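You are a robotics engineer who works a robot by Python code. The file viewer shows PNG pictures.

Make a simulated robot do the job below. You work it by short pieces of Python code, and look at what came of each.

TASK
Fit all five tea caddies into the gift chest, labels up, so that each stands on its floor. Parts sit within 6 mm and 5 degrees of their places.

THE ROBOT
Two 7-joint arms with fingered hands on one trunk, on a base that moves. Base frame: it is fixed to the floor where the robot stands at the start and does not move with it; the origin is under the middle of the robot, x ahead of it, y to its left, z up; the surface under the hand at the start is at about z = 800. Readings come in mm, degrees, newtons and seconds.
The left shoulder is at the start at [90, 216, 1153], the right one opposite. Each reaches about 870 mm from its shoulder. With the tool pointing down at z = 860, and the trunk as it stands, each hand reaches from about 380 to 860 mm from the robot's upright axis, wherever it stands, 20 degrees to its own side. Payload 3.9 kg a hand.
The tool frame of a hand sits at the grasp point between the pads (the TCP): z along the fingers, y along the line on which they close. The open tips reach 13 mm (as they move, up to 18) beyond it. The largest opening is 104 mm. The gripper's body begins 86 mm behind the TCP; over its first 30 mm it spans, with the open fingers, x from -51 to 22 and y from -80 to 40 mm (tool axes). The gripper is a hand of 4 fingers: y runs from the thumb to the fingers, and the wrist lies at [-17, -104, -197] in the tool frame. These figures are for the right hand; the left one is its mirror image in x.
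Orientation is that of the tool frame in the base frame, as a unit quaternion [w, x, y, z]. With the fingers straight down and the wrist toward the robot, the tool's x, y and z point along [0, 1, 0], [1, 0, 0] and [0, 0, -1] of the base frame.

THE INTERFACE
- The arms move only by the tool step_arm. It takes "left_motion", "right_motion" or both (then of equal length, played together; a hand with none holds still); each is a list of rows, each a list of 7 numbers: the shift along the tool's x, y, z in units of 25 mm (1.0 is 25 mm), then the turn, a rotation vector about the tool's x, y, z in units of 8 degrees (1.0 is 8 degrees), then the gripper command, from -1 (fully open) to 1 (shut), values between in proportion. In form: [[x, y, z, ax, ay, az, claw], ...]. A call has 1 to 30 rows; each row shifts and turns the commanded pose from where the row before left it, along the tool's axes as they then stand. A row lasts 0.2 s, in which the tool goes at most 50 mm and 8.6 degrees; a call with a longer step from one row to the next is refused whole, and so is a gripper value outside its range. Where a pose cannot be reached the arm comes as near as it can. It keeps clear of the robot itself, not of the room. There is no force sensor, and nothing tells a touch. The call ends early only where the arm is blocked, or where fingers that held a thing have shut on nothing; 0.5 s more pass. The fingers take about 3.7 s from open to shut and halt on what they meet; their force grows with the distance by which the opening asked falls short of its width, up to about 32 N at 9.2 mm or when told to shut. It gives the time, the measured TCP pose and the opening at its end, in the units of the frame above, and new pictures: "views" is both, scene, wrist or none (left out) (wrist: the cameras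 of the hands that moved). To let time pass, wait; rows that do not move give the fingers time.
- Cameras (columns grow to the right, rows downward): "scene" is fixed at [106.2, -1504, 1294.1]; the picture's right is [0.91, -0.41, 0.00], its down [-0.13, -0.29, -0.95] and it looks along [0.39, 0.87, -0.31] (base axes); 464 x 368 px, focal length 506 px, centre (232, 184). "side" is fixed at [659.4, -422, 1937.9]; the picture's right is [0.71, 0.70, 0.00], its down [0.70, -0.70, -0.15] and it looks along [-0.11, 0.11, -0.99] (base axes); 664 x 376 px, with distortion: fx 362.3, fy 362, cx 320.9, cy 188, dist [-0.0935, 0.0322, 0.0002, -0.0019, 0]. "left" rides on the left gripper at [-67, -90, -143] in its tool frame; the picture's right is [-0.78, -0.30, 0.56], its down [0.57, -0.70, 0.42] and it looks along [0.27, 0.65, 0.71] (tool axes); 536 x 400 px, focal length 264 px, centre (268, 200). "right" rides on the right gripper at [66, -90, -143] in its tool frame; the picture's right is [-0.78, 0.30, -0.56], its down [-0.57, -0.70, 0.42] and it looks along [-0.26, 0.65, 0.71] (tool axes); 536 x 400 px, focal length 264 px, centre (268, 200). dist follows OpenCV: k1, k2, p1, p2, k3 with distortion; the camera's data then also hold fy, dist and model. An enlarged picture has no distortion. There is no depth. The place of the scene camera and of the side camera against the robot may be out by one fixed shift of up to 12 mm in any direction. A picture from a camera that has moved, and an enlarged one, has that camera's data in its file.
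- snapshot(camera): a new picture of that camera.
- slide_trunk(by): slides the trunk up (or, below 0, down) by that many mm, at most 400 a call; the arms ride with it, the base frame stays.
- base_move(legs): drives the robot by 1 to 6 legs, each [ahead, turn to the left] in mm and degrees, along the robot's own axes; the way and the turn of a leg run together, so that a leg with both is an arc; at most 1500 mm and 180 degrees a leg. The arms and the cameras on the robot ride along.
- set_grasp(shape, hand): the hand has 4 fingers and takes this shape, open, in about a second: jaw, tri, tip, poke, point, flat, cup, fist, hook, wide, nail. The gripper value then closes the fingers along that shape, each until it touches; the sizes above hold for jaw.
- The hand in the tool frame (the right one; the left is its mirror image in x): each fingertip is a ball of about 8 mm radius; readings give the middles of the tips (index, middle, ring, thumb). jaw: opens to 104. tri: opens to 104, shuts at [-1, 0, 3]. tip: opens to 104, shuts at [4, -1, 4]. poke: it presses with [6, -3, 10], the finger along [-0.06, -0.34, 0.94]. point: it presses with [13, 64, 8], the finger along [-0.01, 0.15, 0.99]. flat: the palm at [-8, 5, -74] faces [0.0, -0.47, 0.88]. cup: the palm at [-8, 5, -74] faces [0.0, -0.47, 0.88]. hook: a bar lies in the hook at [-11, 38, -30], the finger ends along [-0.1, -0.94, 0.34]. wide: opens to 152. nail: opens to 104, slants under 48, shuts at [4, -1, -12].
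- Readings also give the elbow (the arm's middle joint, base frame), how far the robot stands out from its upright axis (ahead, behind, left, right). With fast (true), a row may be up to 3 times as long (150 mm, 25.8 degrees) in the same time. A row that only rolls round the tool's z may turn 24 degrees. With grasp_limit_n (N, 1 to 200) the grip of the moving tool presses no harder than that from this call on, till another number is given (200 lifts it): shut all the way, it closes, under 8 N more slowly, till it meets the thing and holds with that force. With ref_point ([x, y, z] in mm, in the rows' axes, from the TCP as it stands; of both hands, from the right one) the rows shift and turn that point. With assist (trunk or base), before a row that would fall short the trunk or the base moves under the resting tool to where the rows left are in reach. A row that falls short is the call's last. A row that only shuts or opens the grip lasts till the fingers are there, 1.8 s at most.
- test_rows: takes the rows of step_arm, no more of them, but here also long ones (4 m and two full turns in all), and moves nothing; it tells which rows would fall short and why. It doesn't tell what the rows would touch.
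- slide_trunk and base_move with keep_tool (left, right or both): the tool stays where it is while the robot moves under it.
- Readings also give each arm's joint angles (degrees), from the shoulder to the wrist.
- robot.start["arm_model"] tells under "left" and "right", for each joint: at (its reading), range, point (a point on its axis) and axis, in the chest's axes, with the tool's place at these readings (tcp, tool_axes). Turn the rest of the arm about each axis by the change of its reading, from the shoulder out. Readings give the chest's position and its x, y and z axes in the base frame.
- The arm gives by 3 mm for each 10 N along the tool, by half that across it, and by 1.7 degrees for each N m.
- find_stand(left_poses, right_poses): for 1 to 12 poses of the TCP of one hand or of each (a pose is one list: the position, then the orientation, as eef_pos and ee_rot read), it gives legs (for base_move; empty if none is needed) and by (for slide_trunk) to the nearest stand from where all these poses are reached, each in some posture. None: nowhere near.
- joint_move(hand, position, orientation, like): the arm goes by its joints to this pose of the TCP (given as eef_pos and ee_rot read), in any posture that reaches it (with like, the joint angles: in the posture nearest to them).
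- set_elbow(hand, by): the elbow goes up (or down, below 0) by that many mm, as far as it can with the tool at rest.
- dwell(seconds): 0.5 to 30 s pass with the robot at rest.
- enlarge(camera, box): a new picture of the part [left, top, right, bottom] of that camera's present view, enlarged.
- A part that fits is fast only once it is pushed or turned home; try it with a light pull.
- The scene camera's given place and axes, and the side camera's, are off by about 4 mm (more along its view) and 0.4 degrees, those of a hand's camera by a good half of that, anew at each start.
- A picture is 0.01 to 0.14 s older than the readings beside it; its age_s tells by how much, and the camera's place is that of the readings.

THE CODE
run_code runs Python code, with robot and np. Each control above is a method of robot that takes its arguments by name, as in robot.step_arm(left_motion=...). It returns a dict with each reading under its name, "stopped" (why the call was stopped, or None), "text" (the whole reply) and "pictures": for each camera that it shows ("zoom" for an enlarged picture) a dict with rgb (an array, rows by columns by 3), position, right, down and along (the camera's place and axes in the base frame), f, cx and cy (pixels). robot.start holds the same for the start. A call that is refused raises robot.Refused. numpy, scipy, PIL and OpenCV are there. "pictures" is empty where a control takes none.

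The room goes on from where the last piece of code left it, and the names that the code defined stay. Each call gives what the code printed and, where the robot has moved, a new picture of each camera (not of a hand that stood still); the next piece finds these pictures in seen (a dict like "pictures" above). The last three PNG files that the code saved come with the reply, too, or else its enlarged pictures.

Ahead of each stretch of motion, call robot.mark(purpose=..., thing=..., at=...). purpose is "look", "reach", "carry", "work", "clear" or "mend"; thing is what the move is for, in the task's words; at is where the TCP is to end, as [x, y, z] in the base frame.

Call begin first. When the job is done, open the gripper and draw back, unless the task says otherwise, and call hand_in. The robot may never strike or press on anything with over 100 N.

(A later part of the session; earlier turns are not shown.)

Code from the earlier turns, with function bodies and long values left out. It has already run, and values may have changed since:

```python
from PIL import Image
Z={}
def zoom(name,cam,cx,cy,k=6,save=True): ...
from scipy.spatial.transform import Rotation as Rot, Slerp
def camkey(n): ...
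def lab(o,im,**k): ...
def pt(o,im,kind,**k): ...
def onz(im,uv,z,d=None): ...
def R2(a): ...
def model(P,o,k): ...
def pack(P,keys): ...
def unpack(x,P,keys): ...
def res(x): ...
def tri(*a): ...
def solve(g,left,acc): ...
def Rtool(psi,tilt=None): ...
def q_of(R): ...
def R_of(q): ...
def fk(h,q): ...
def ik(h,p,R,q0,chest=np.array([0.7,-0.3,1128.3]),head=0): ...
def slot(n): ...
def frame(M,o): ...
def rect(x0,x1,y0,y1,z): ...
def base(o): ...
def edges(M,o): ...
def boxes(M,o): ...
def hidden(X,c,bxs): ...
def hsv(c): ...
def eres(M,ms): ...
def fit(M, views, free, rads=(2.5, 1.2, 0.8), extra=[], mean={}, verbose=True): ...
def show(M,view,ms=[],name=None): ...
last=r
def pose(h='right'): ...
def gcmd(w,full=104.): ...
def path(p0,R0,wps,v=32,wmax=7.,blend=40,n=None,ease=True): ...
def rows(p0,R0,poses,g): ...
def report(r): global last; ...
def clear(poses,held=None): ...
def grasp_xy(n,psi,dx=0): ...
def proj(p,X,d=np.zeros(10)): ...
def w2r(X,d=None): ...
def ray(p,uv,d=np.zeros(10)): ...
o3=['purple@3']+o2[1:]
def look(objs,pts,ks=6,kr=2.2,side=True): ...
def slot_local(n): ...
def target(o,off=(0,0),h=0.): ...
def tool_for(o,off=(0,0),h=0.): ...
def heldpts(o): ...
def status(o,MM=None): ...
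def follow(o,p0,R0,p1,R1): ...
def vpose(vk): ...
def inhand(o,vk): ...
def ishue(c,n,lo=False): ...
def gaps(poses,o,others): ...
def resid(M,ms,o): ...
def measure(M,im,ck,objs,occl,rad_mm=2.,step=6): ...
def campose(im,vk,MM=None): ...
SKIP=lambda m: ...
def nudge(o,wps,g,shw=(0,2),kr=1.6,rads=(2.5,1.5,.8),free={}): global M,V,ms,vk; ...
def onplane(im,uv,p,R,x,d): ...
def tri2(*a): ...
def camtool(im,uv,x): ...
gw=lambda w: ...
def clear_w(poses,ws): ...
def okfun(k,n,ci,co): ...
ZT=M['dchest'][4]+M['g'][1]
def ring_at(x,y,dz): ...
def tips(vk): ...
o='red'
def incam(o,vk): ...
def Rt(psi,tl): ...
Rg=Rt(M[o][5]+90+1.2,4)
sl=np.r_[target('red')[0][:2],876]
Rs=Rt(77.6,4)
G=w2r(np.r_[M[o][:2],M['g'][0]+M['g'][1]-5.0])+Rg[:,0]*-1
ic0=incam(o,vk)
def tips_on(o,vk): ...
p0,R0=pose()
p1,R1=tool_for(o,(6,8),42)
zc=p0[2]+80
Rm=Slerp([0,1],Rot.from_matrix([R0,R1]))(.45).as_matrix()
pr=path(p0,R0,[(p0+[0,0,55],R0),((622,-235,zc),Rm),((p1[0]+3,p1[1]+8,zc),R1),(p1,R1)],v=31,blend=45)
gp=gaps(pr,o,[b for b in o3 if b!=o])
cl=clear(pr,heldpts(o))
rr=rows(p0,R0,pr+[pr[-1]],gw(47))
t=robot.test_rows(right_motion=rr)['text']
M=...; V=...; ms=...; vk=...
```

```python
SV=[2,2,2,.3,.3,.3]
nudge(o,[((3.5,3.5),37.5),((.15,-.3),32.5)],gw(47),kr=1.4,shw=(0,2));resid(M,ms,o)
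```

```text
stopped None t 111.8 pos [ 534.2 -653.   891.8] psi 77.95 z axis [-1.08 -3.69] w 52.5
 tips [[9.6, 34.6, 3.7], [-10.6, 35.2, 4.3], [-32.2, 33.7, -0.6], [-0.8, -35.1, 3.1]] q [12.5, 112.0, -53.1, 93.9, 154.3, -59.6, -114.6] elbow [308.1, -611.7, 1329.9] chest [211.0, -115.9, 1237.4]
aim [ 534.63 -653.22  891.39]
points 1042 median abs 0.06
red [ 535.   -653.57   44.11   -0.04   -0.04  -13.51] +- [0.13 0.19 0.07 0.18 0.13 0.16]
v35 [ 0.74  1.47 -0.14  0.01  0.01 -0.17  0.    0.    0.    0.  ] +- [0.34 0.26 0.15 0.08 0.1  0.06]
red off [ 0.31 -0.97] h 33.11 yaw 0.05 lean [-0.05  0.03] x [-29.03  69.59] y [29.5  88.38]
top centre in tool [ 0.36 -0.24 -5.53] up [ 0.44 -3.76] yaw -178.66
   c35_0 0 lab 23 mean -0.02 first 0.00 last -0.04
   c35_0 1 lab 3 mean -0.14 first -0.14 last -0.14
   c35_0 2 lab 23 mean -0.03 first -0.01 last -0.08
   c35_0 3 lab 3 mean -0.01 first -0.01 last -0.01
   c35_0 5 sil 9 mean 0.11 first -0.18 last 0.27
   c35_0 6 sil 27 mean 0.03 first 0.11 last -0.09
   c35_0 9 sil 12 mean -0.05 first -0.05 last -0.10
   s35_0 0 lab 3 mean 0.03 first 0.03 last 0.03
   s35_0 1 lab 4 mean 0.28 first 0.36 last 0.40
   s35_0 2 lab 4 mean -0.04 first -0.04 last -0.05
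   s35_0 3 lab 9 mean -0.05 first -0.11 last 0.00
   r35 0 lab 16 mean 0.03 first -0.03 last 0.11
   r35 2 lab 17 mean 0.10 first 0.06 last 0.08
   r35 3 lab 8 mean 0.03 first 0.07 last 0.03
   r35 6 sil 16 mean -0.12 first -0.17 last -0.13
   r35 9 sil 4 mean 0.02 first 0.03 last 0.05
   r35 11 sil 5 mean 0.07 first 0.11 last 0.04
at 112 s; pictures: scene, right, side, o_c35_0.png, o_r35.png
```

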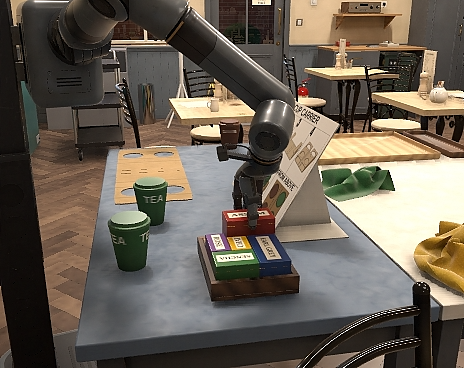

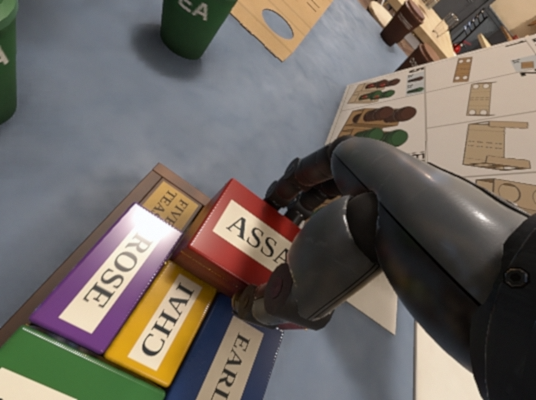

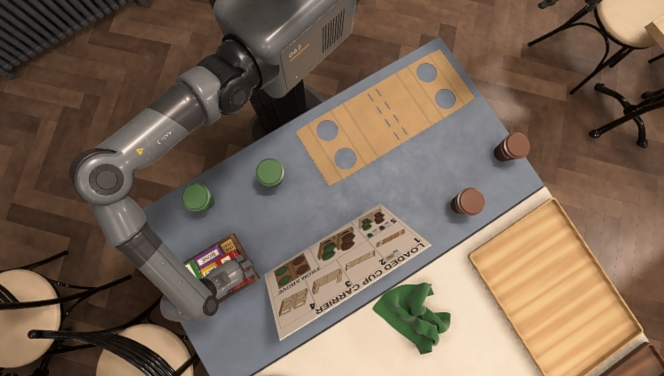

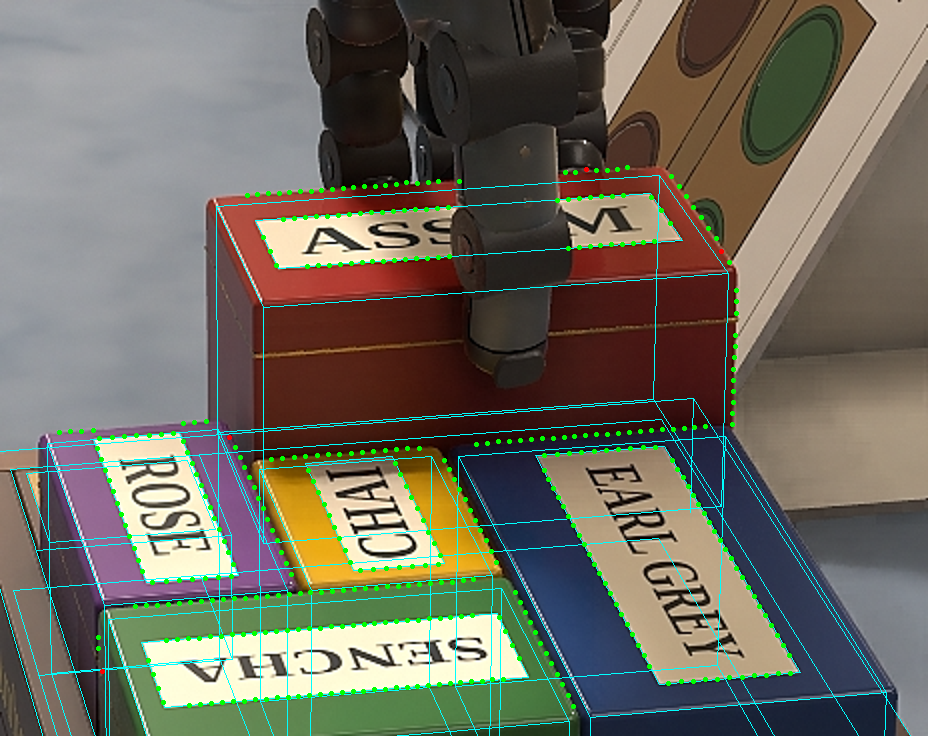

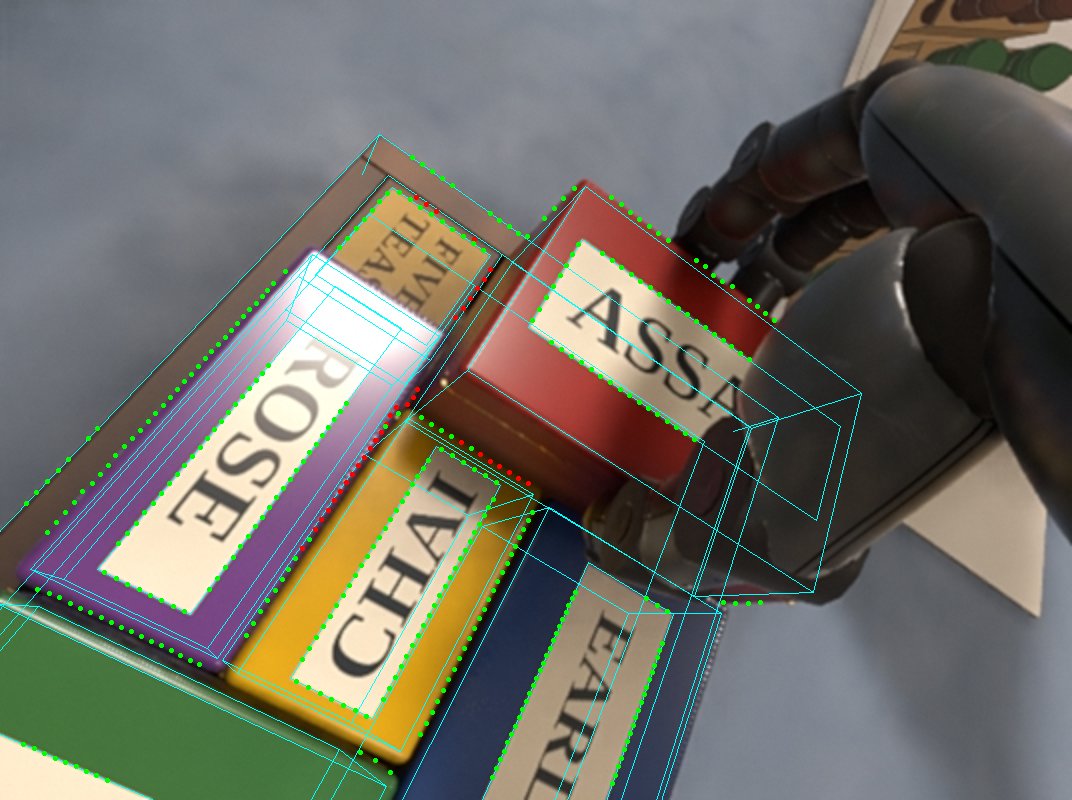

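```python
tc,Rc=frame(M,'chest');print('nail bottom',onplane('c35_0',(520,386),tc,Rc[:,[1,0,2]],17.5,M['scene']),'tops',ZT);tips(vk)
nudge(o,[((.15,-.6),30.5),((.15,-.4),27),((.15,-.3),23),((.15,-.3),19),((.15,-.3),15.8)],gw(47),kr=1.4,shw=(0,2));tips(vk)
ic1=incam(o,vk);print('slip',ic1[0]-ic0[0],np.degrees(Rot.from_matrix(ic0[1].T@ic1[1]).as_rotvec()))
```

```text
nail bottom [17.5  21.82 82.44] tops 65.98279729309452
tips in chest, z from caddy tops
 [[10.06 92.91 21.65]
 [30.23 93.95 20.87]
 [51.89 93.29 25.71]
 [22.15 23.67 26.8 ]]
stopped None t 113.1 pos [ 533.8 -653.2  875. ] psi 77.95 z axis [-1.1  -3.91] w 52.5
 tips [[9.6, 34.6, 3.7], [-10.6, 35.2, 4.3], [-32.2, 33.7, -0.6], [-0.8, -35.1, 3.1]] q [12.2, 109.6, -53.3, 92.7, 152.7, -58.6, -114.6] elbow [309.4, -618.1, 1314.1] chest [210.5, -115.5, 1237.5]
aim [ 534.24 -652.35  874.49]
points 1047 median abs 0.063
red [ 535.05 -653.74   28.15   -0.21   -0.07  -13.61] +- [0.13 0.23 0.08 0.2  0.14 0.2 ]
v36 [ 1.45  1.91  0.69 -0.05  0.14 -0.17  0.    0.    0.    0.  ] +- [0.37 0.25 0.13 0.08 0.11 0.07]
red off [ 0.4  -1.12] h 17.15 yaw -0.05 lean [-0.12  0.19] x [-28.94  69.68] y [29.36 88.23]
top centre in tool [ 0.58 -0.52 -6.94] up [ 0.6  -3.86] yaw -178.47
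tips in chest, z from caddy tops
 [[10.24 93.03  4.12]
 [30.41 94.1   3.31]
 [52.07 93.49  8.12]
 [22.43 23.83  9.56]]
slip [-0.52 -0.3   0.37] [-0.11 -0.56 -0.02]
at 113 s; pictures: scene, right, side, o_c36_0.png, o_r36.png
```

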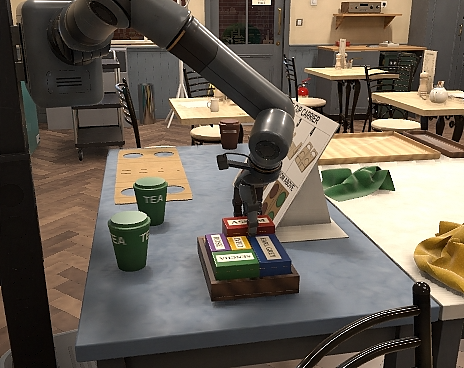

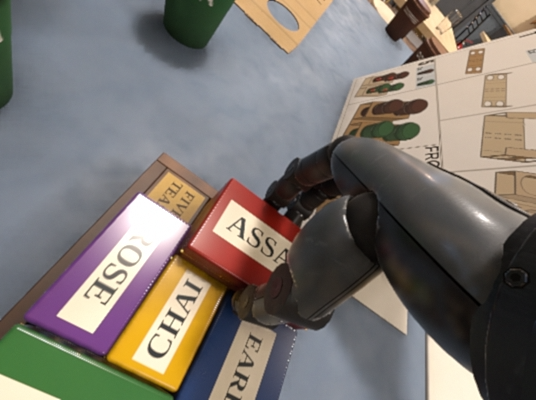

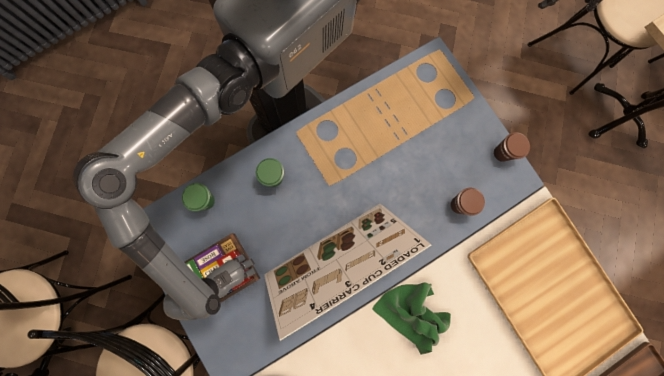

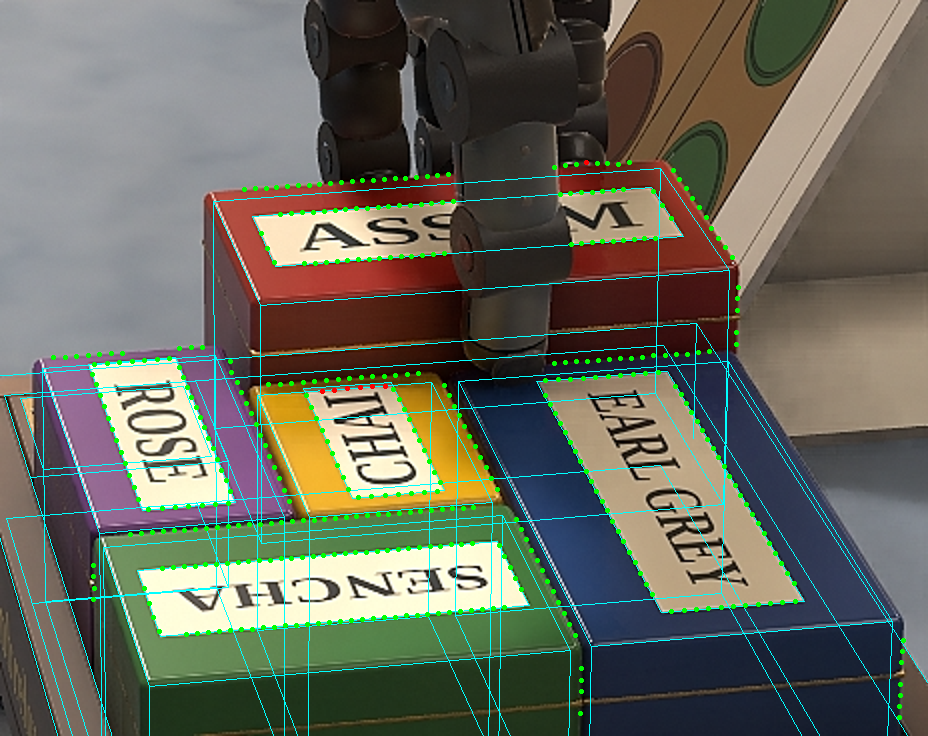

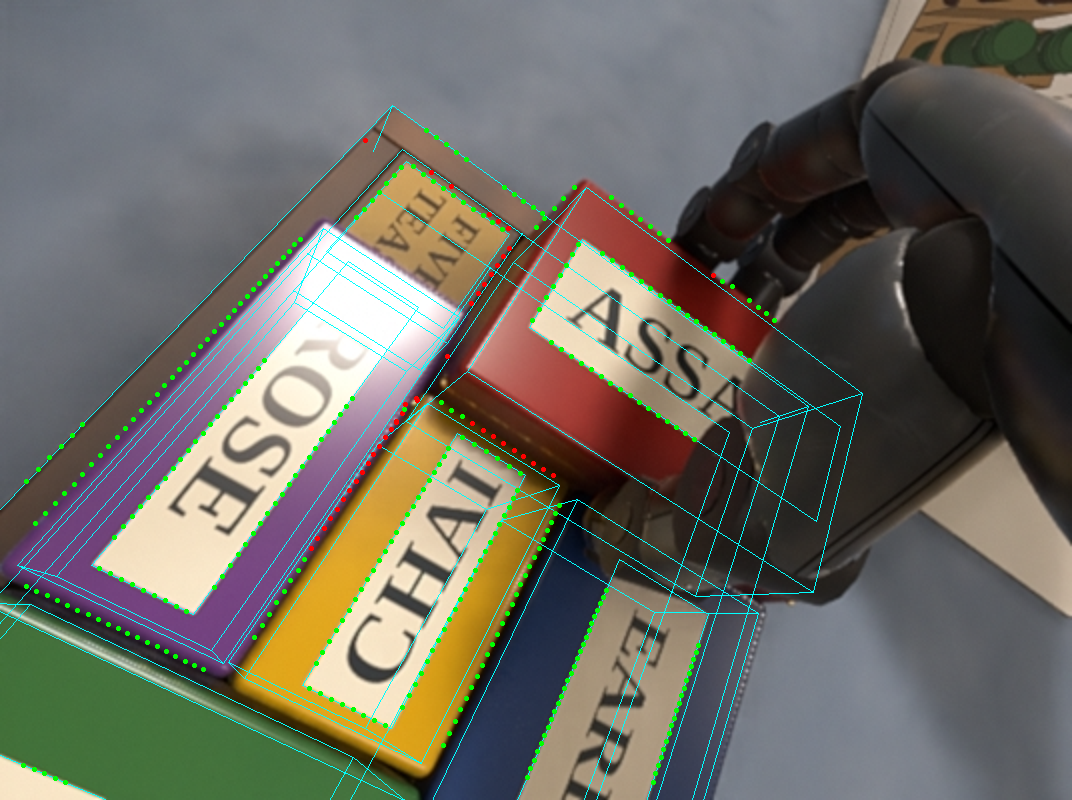

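```python
p0,R0=pose()
robot.mark(purpose='clear',thing='ASSAM tea caddy',at=[float(v) for v in p0+[0,0,100]])
report(robot.step_arm(right_motion=[[0]*6+[gw(w)] for w in(54,58,68)]))
M[o][2:5]=[11,0,0]
V,vk=look(o3,[tc+[0,20,45]],ks=4.2,kr=1.4)
M,ms=fit(M,V,{o:[3,3,5,2,2,2],vk:SV},rads=(3,1.5,.8));status(o)
for i in(0,2): show(M,V[i],ms)
```

```text
stopped None t 114.6 pos [ 533.5 -653.9  874.2] psi 77.95 z axis [-1.09 -3.8 ] w 69.4
 tips [[11.2, 41.1, 3.6], [-10.2, 42.2, 4.8], [-32.3, 42.1, -0.2], [0.1, -43.9, 3.8]] q [12.1, 109.5, -53.4, 92.6, 152.8, -58.6, -114.8] elbow [307.3, -616.1, 1313.8] chest [210.8, -115.8, 1237.4]
points 966 median abs 0.058
red [ 535.44 -653.9    10.97    0.11    0.08  -13.54] +- [0.14 0.25 0.08 0.21 0.14 0.2 ]
v37 [ 0.9   1.92 -0.36 -0.    0.05 -0.    0.    0.    0.    0.  ] +- [0.39 0.25 0.13 0.08 0.11 0.08]
red off [ 0.82 -1.19] h -0.03 yaw 0.03 lean [ 0.11 -0.09] x [-28.51  70.08] y [29.31 88.14]
at 115 s; pictures: scene, right, side, o_c37_0.png, o_r37.png
```

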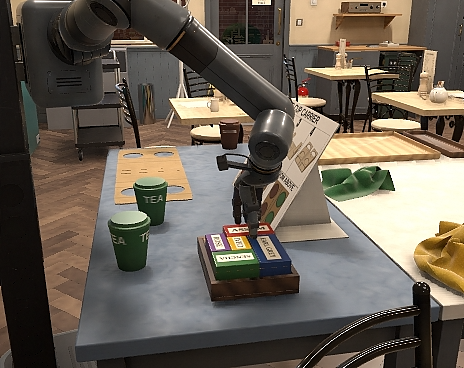

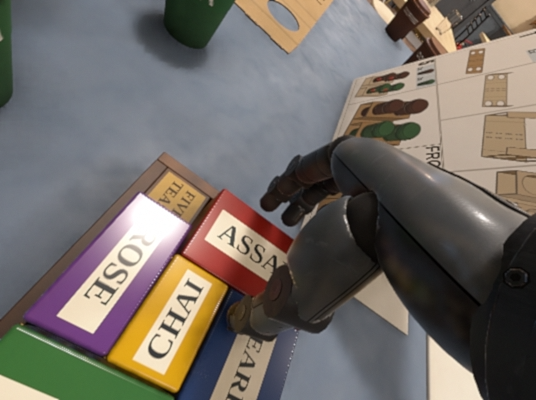

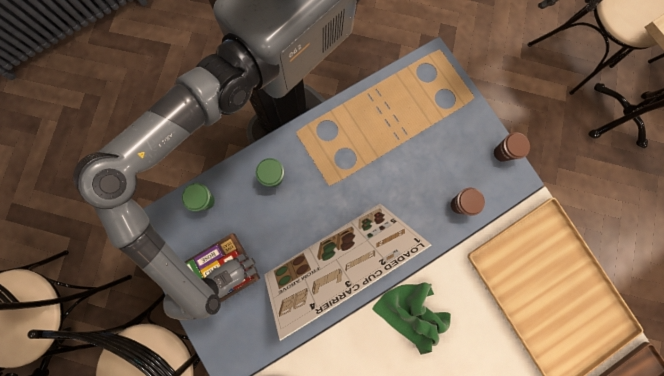

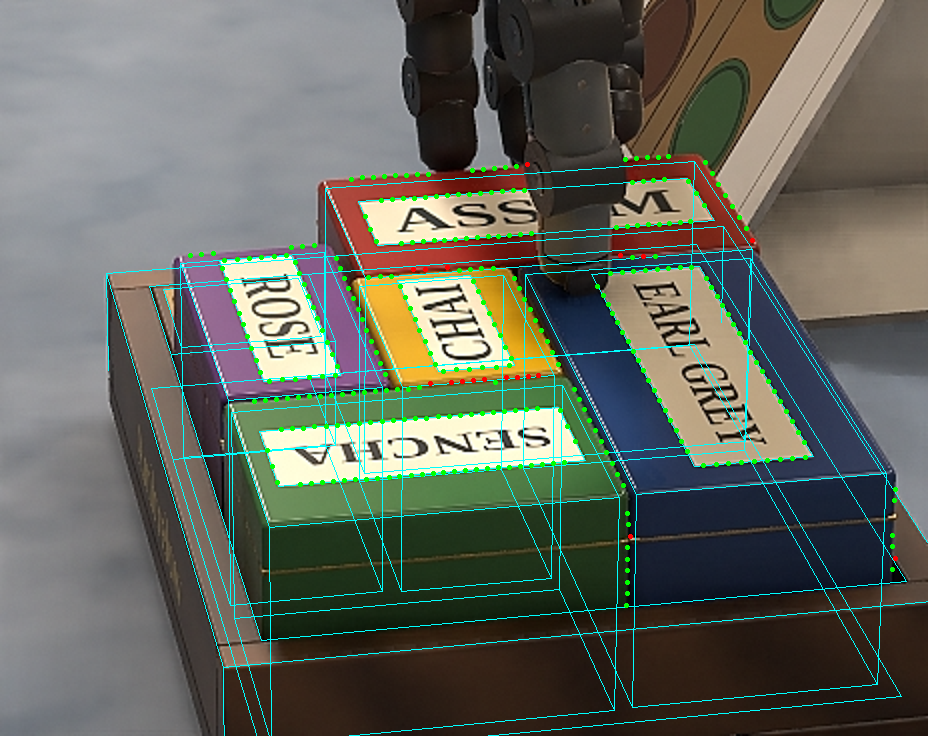

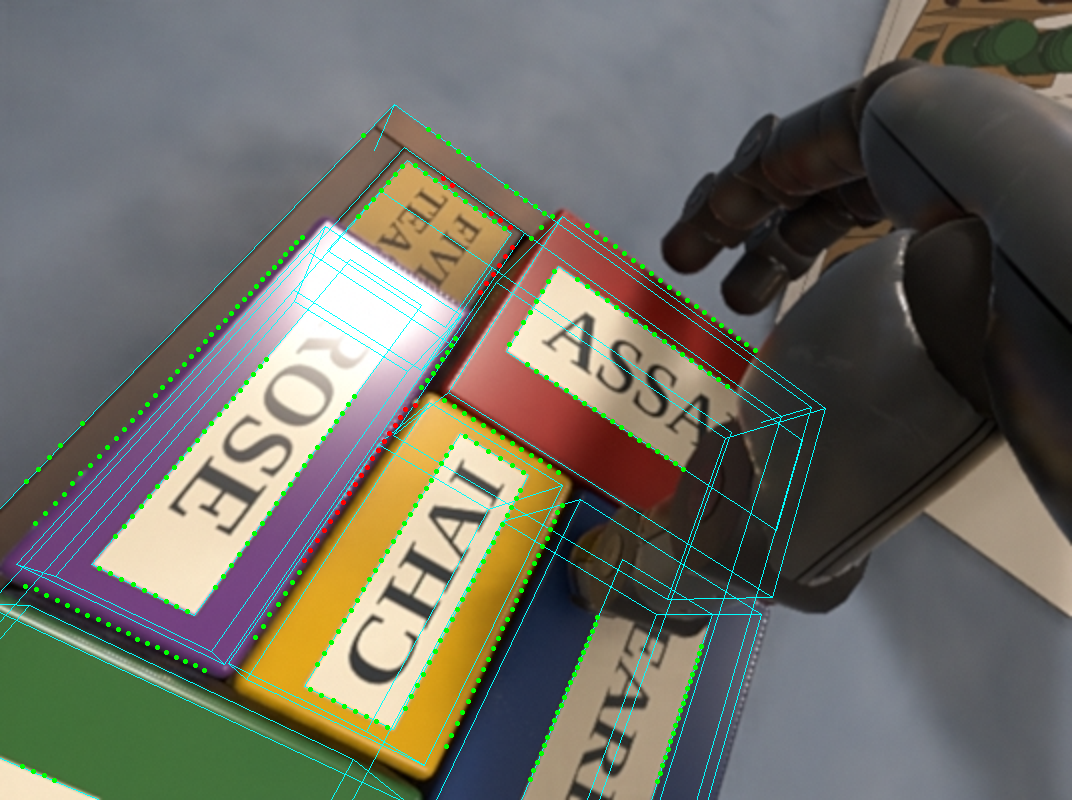

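```python
p0,R0=pose();E=np.array([390,-700,1010.])
pr=path(p0,R0,[(p0+[0,0,80],R0),(E,Rtool(50))],v=28,blend=40)
ws=np.r_[68,68,np.linspace(68,110,len(pr)-4),110,110]
rr=rows(p0,R0,pr,[gw(w) for w in ws]);t=robot.test_rows(right_motion=rr)['text'];print(t,clear_w(pr,ws))
if 'short' not in t:
    robot.mark(purpose='clear',thing='gift chest',at=[float(v) for v in E])
    report(robot.step_arm(right_motion=rr))
    V,vk=look(o3,[tc+[0,0,45]],ks=4,kr=1.4)
    zoom('s_end','side',215,273,4.3,save=False);V=[V[0],('s_end',('side',),o3)]
    M,ms=fit(M,V,{**{b:[2,2,3,2,2,2] for b in o3[:5]},'chest':[2,2,2]},rads=(2.5,1.2,.8),verbose=False)
    for b in o3[:5]: status(b)
    print('chest',M['chest'])
    for v in V:
        im=Image.fromarray(Z[v[0]]['rgb']);im.resize((im.width*2,im.height*2),Image.BICUBIC).save('f_'+v[0]+'.png')
    zoom('s_all2','side',332,188,1)
```

```text
every row is in reach
right fingertips at the last pose, as now bent (base frame): [[409.0, -661.0, 1007.0], [426.0, -674.0, 1007.0], [443.0, -688.0, 1011.0], [363.0, -733.0, 1008.0]] [ 52.  61.  74.  90. 109. 130. 146. 138. 134. 132. 132.]
stopped None t 117.1 pos [ 390.4 -699.8 1011.1] psi 50.01 z axis [-0.04 -0.11] w 108.9
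 tips [[12.6, 61.2, 1.6], [-11.4, 62.6, 1.9], [-34.7, 62.1, -1.1], [0.1, -63.4, -0.1]] q [53.6, 144.6, -99.0, 102.9, 164.3, -67.2, -111.1] elbow [174.9, -548.3, 1402.9] chest [210.8, -115.7, 1237.6]
purple@3 off [-0.98  0.18] h -0.02 yaw 0.20 lean [ 0.15 -0.05] x [-70.35 -31.45] y [-29.15  49.47]
blue off [-1.57 -0.88] h -0.02 yaw -0.40 lean [ 0.3  -0.01] x [ 8.57 68.17] y [-89.96  28.28]
green off [-0.85 -0.88] h 0.01 yaw -0.18 lean [ 0.05 -0.05] x [-70.28   8.67] y [-90.15 -31.43]
yellow off [-1.3 -0.6] h -0.06 yaw -0.15 lean [0.04 0.09] x [-30.68   8.11] y [-30.05  28.84]
red off [ 0.88 -1.27] h -0.03 yaw -0.15 lean [ 0.03 -0.06] x [-28.51  70.2 ] y [29.12 88.16]
chest [ 501.55 -706.15  -13.53]
at 117 s; pictures: scene, right, side, f_c38_0.png, f_s_end.png, s_all2.png
```

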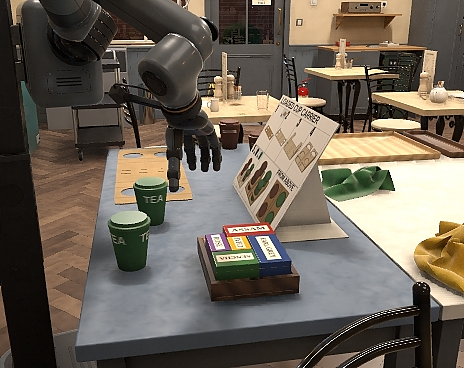

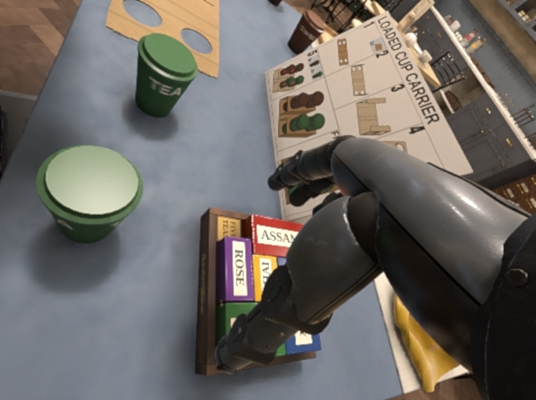

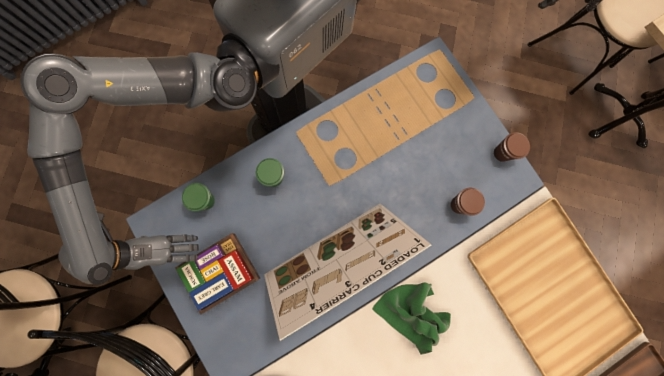

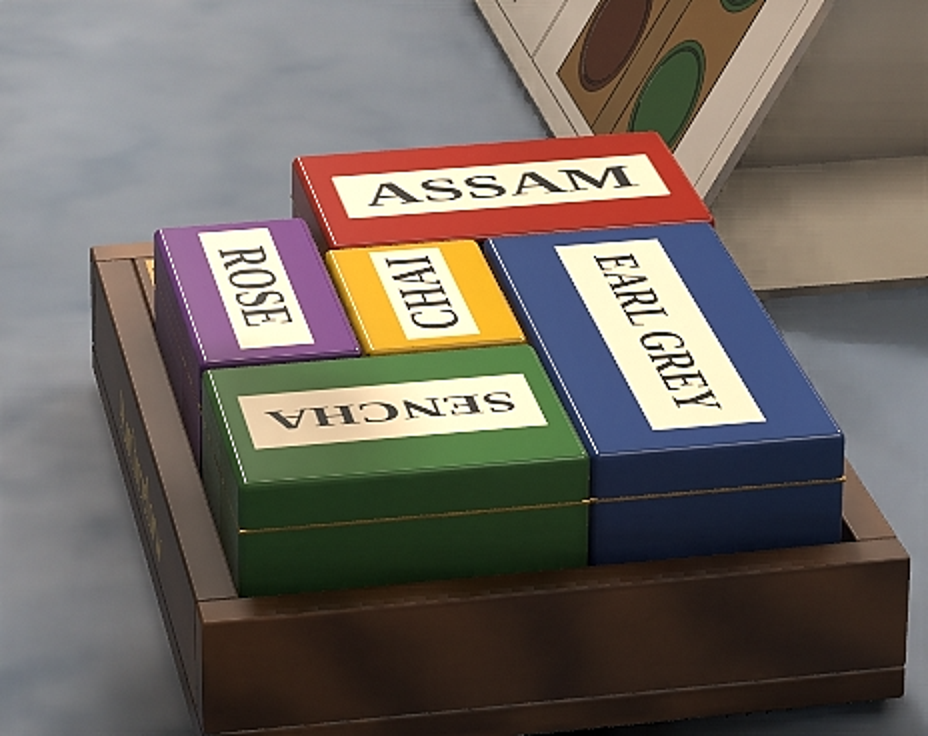

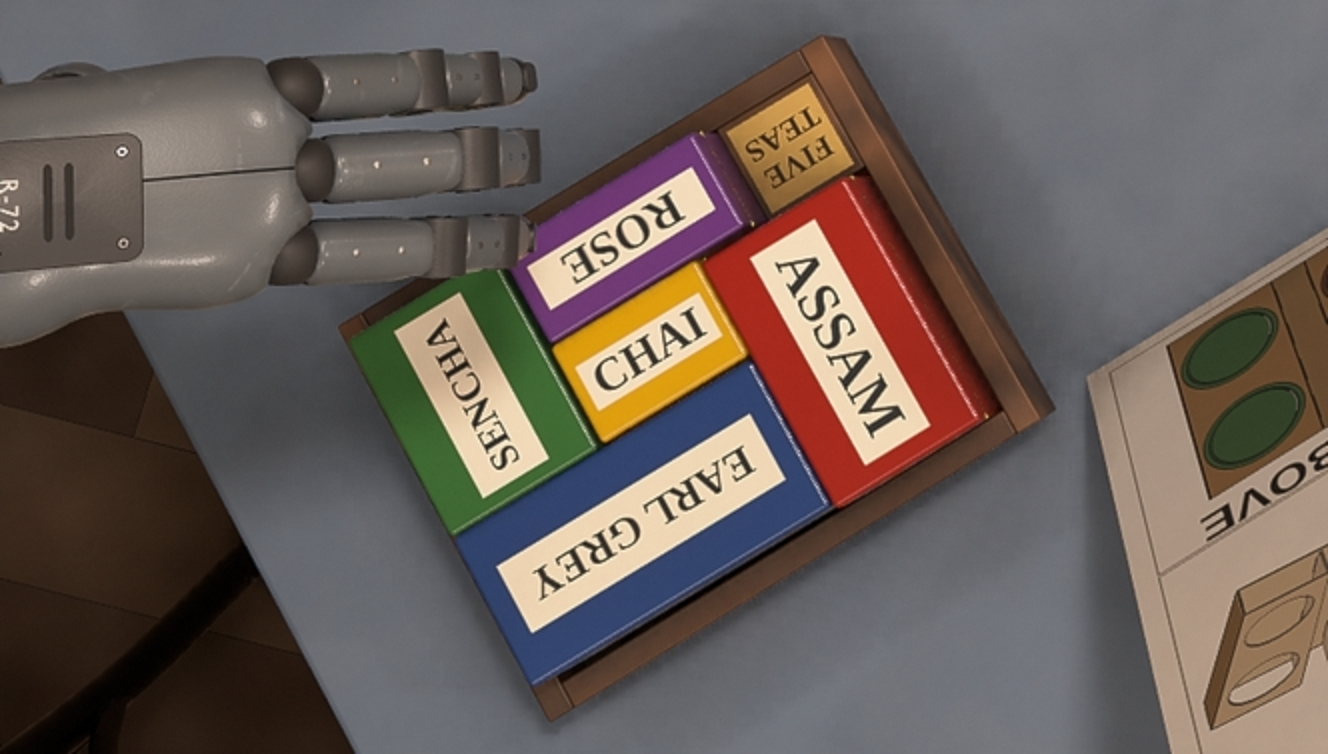

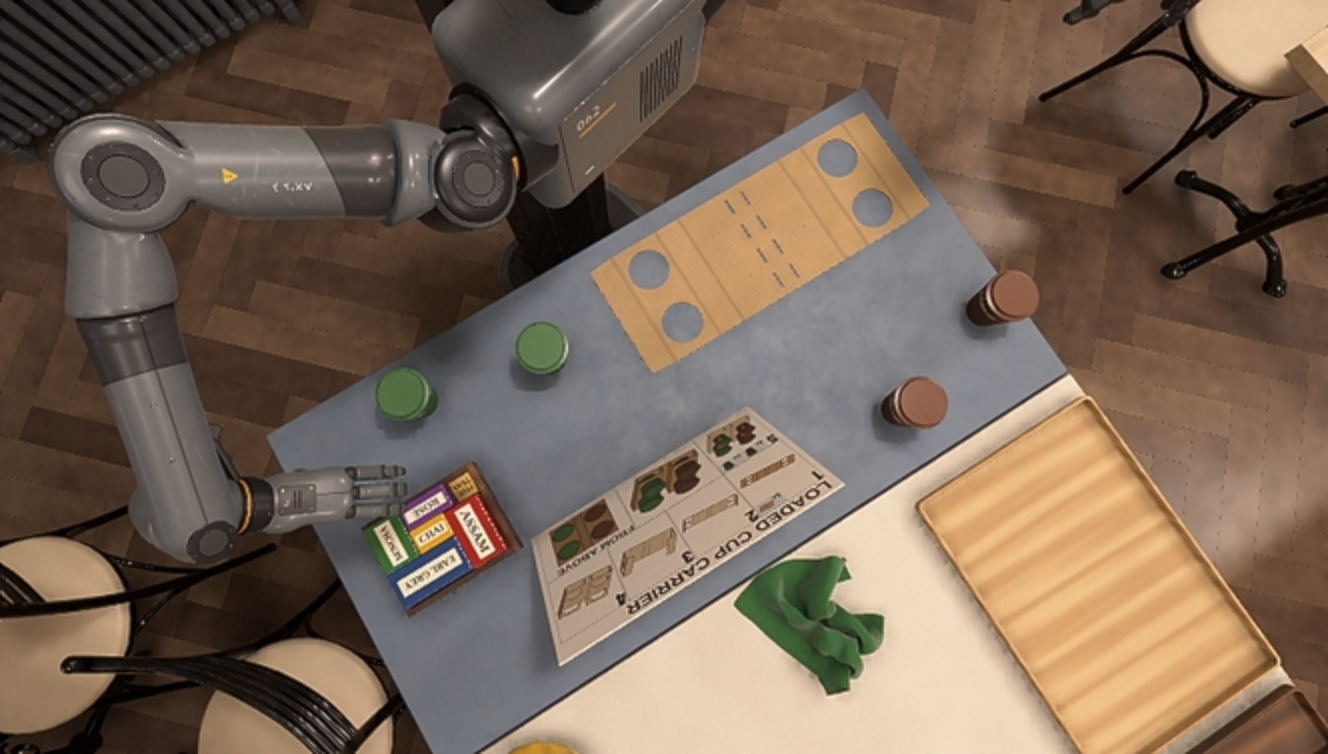

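Request:
hand_in()

```text
Handed in.
```

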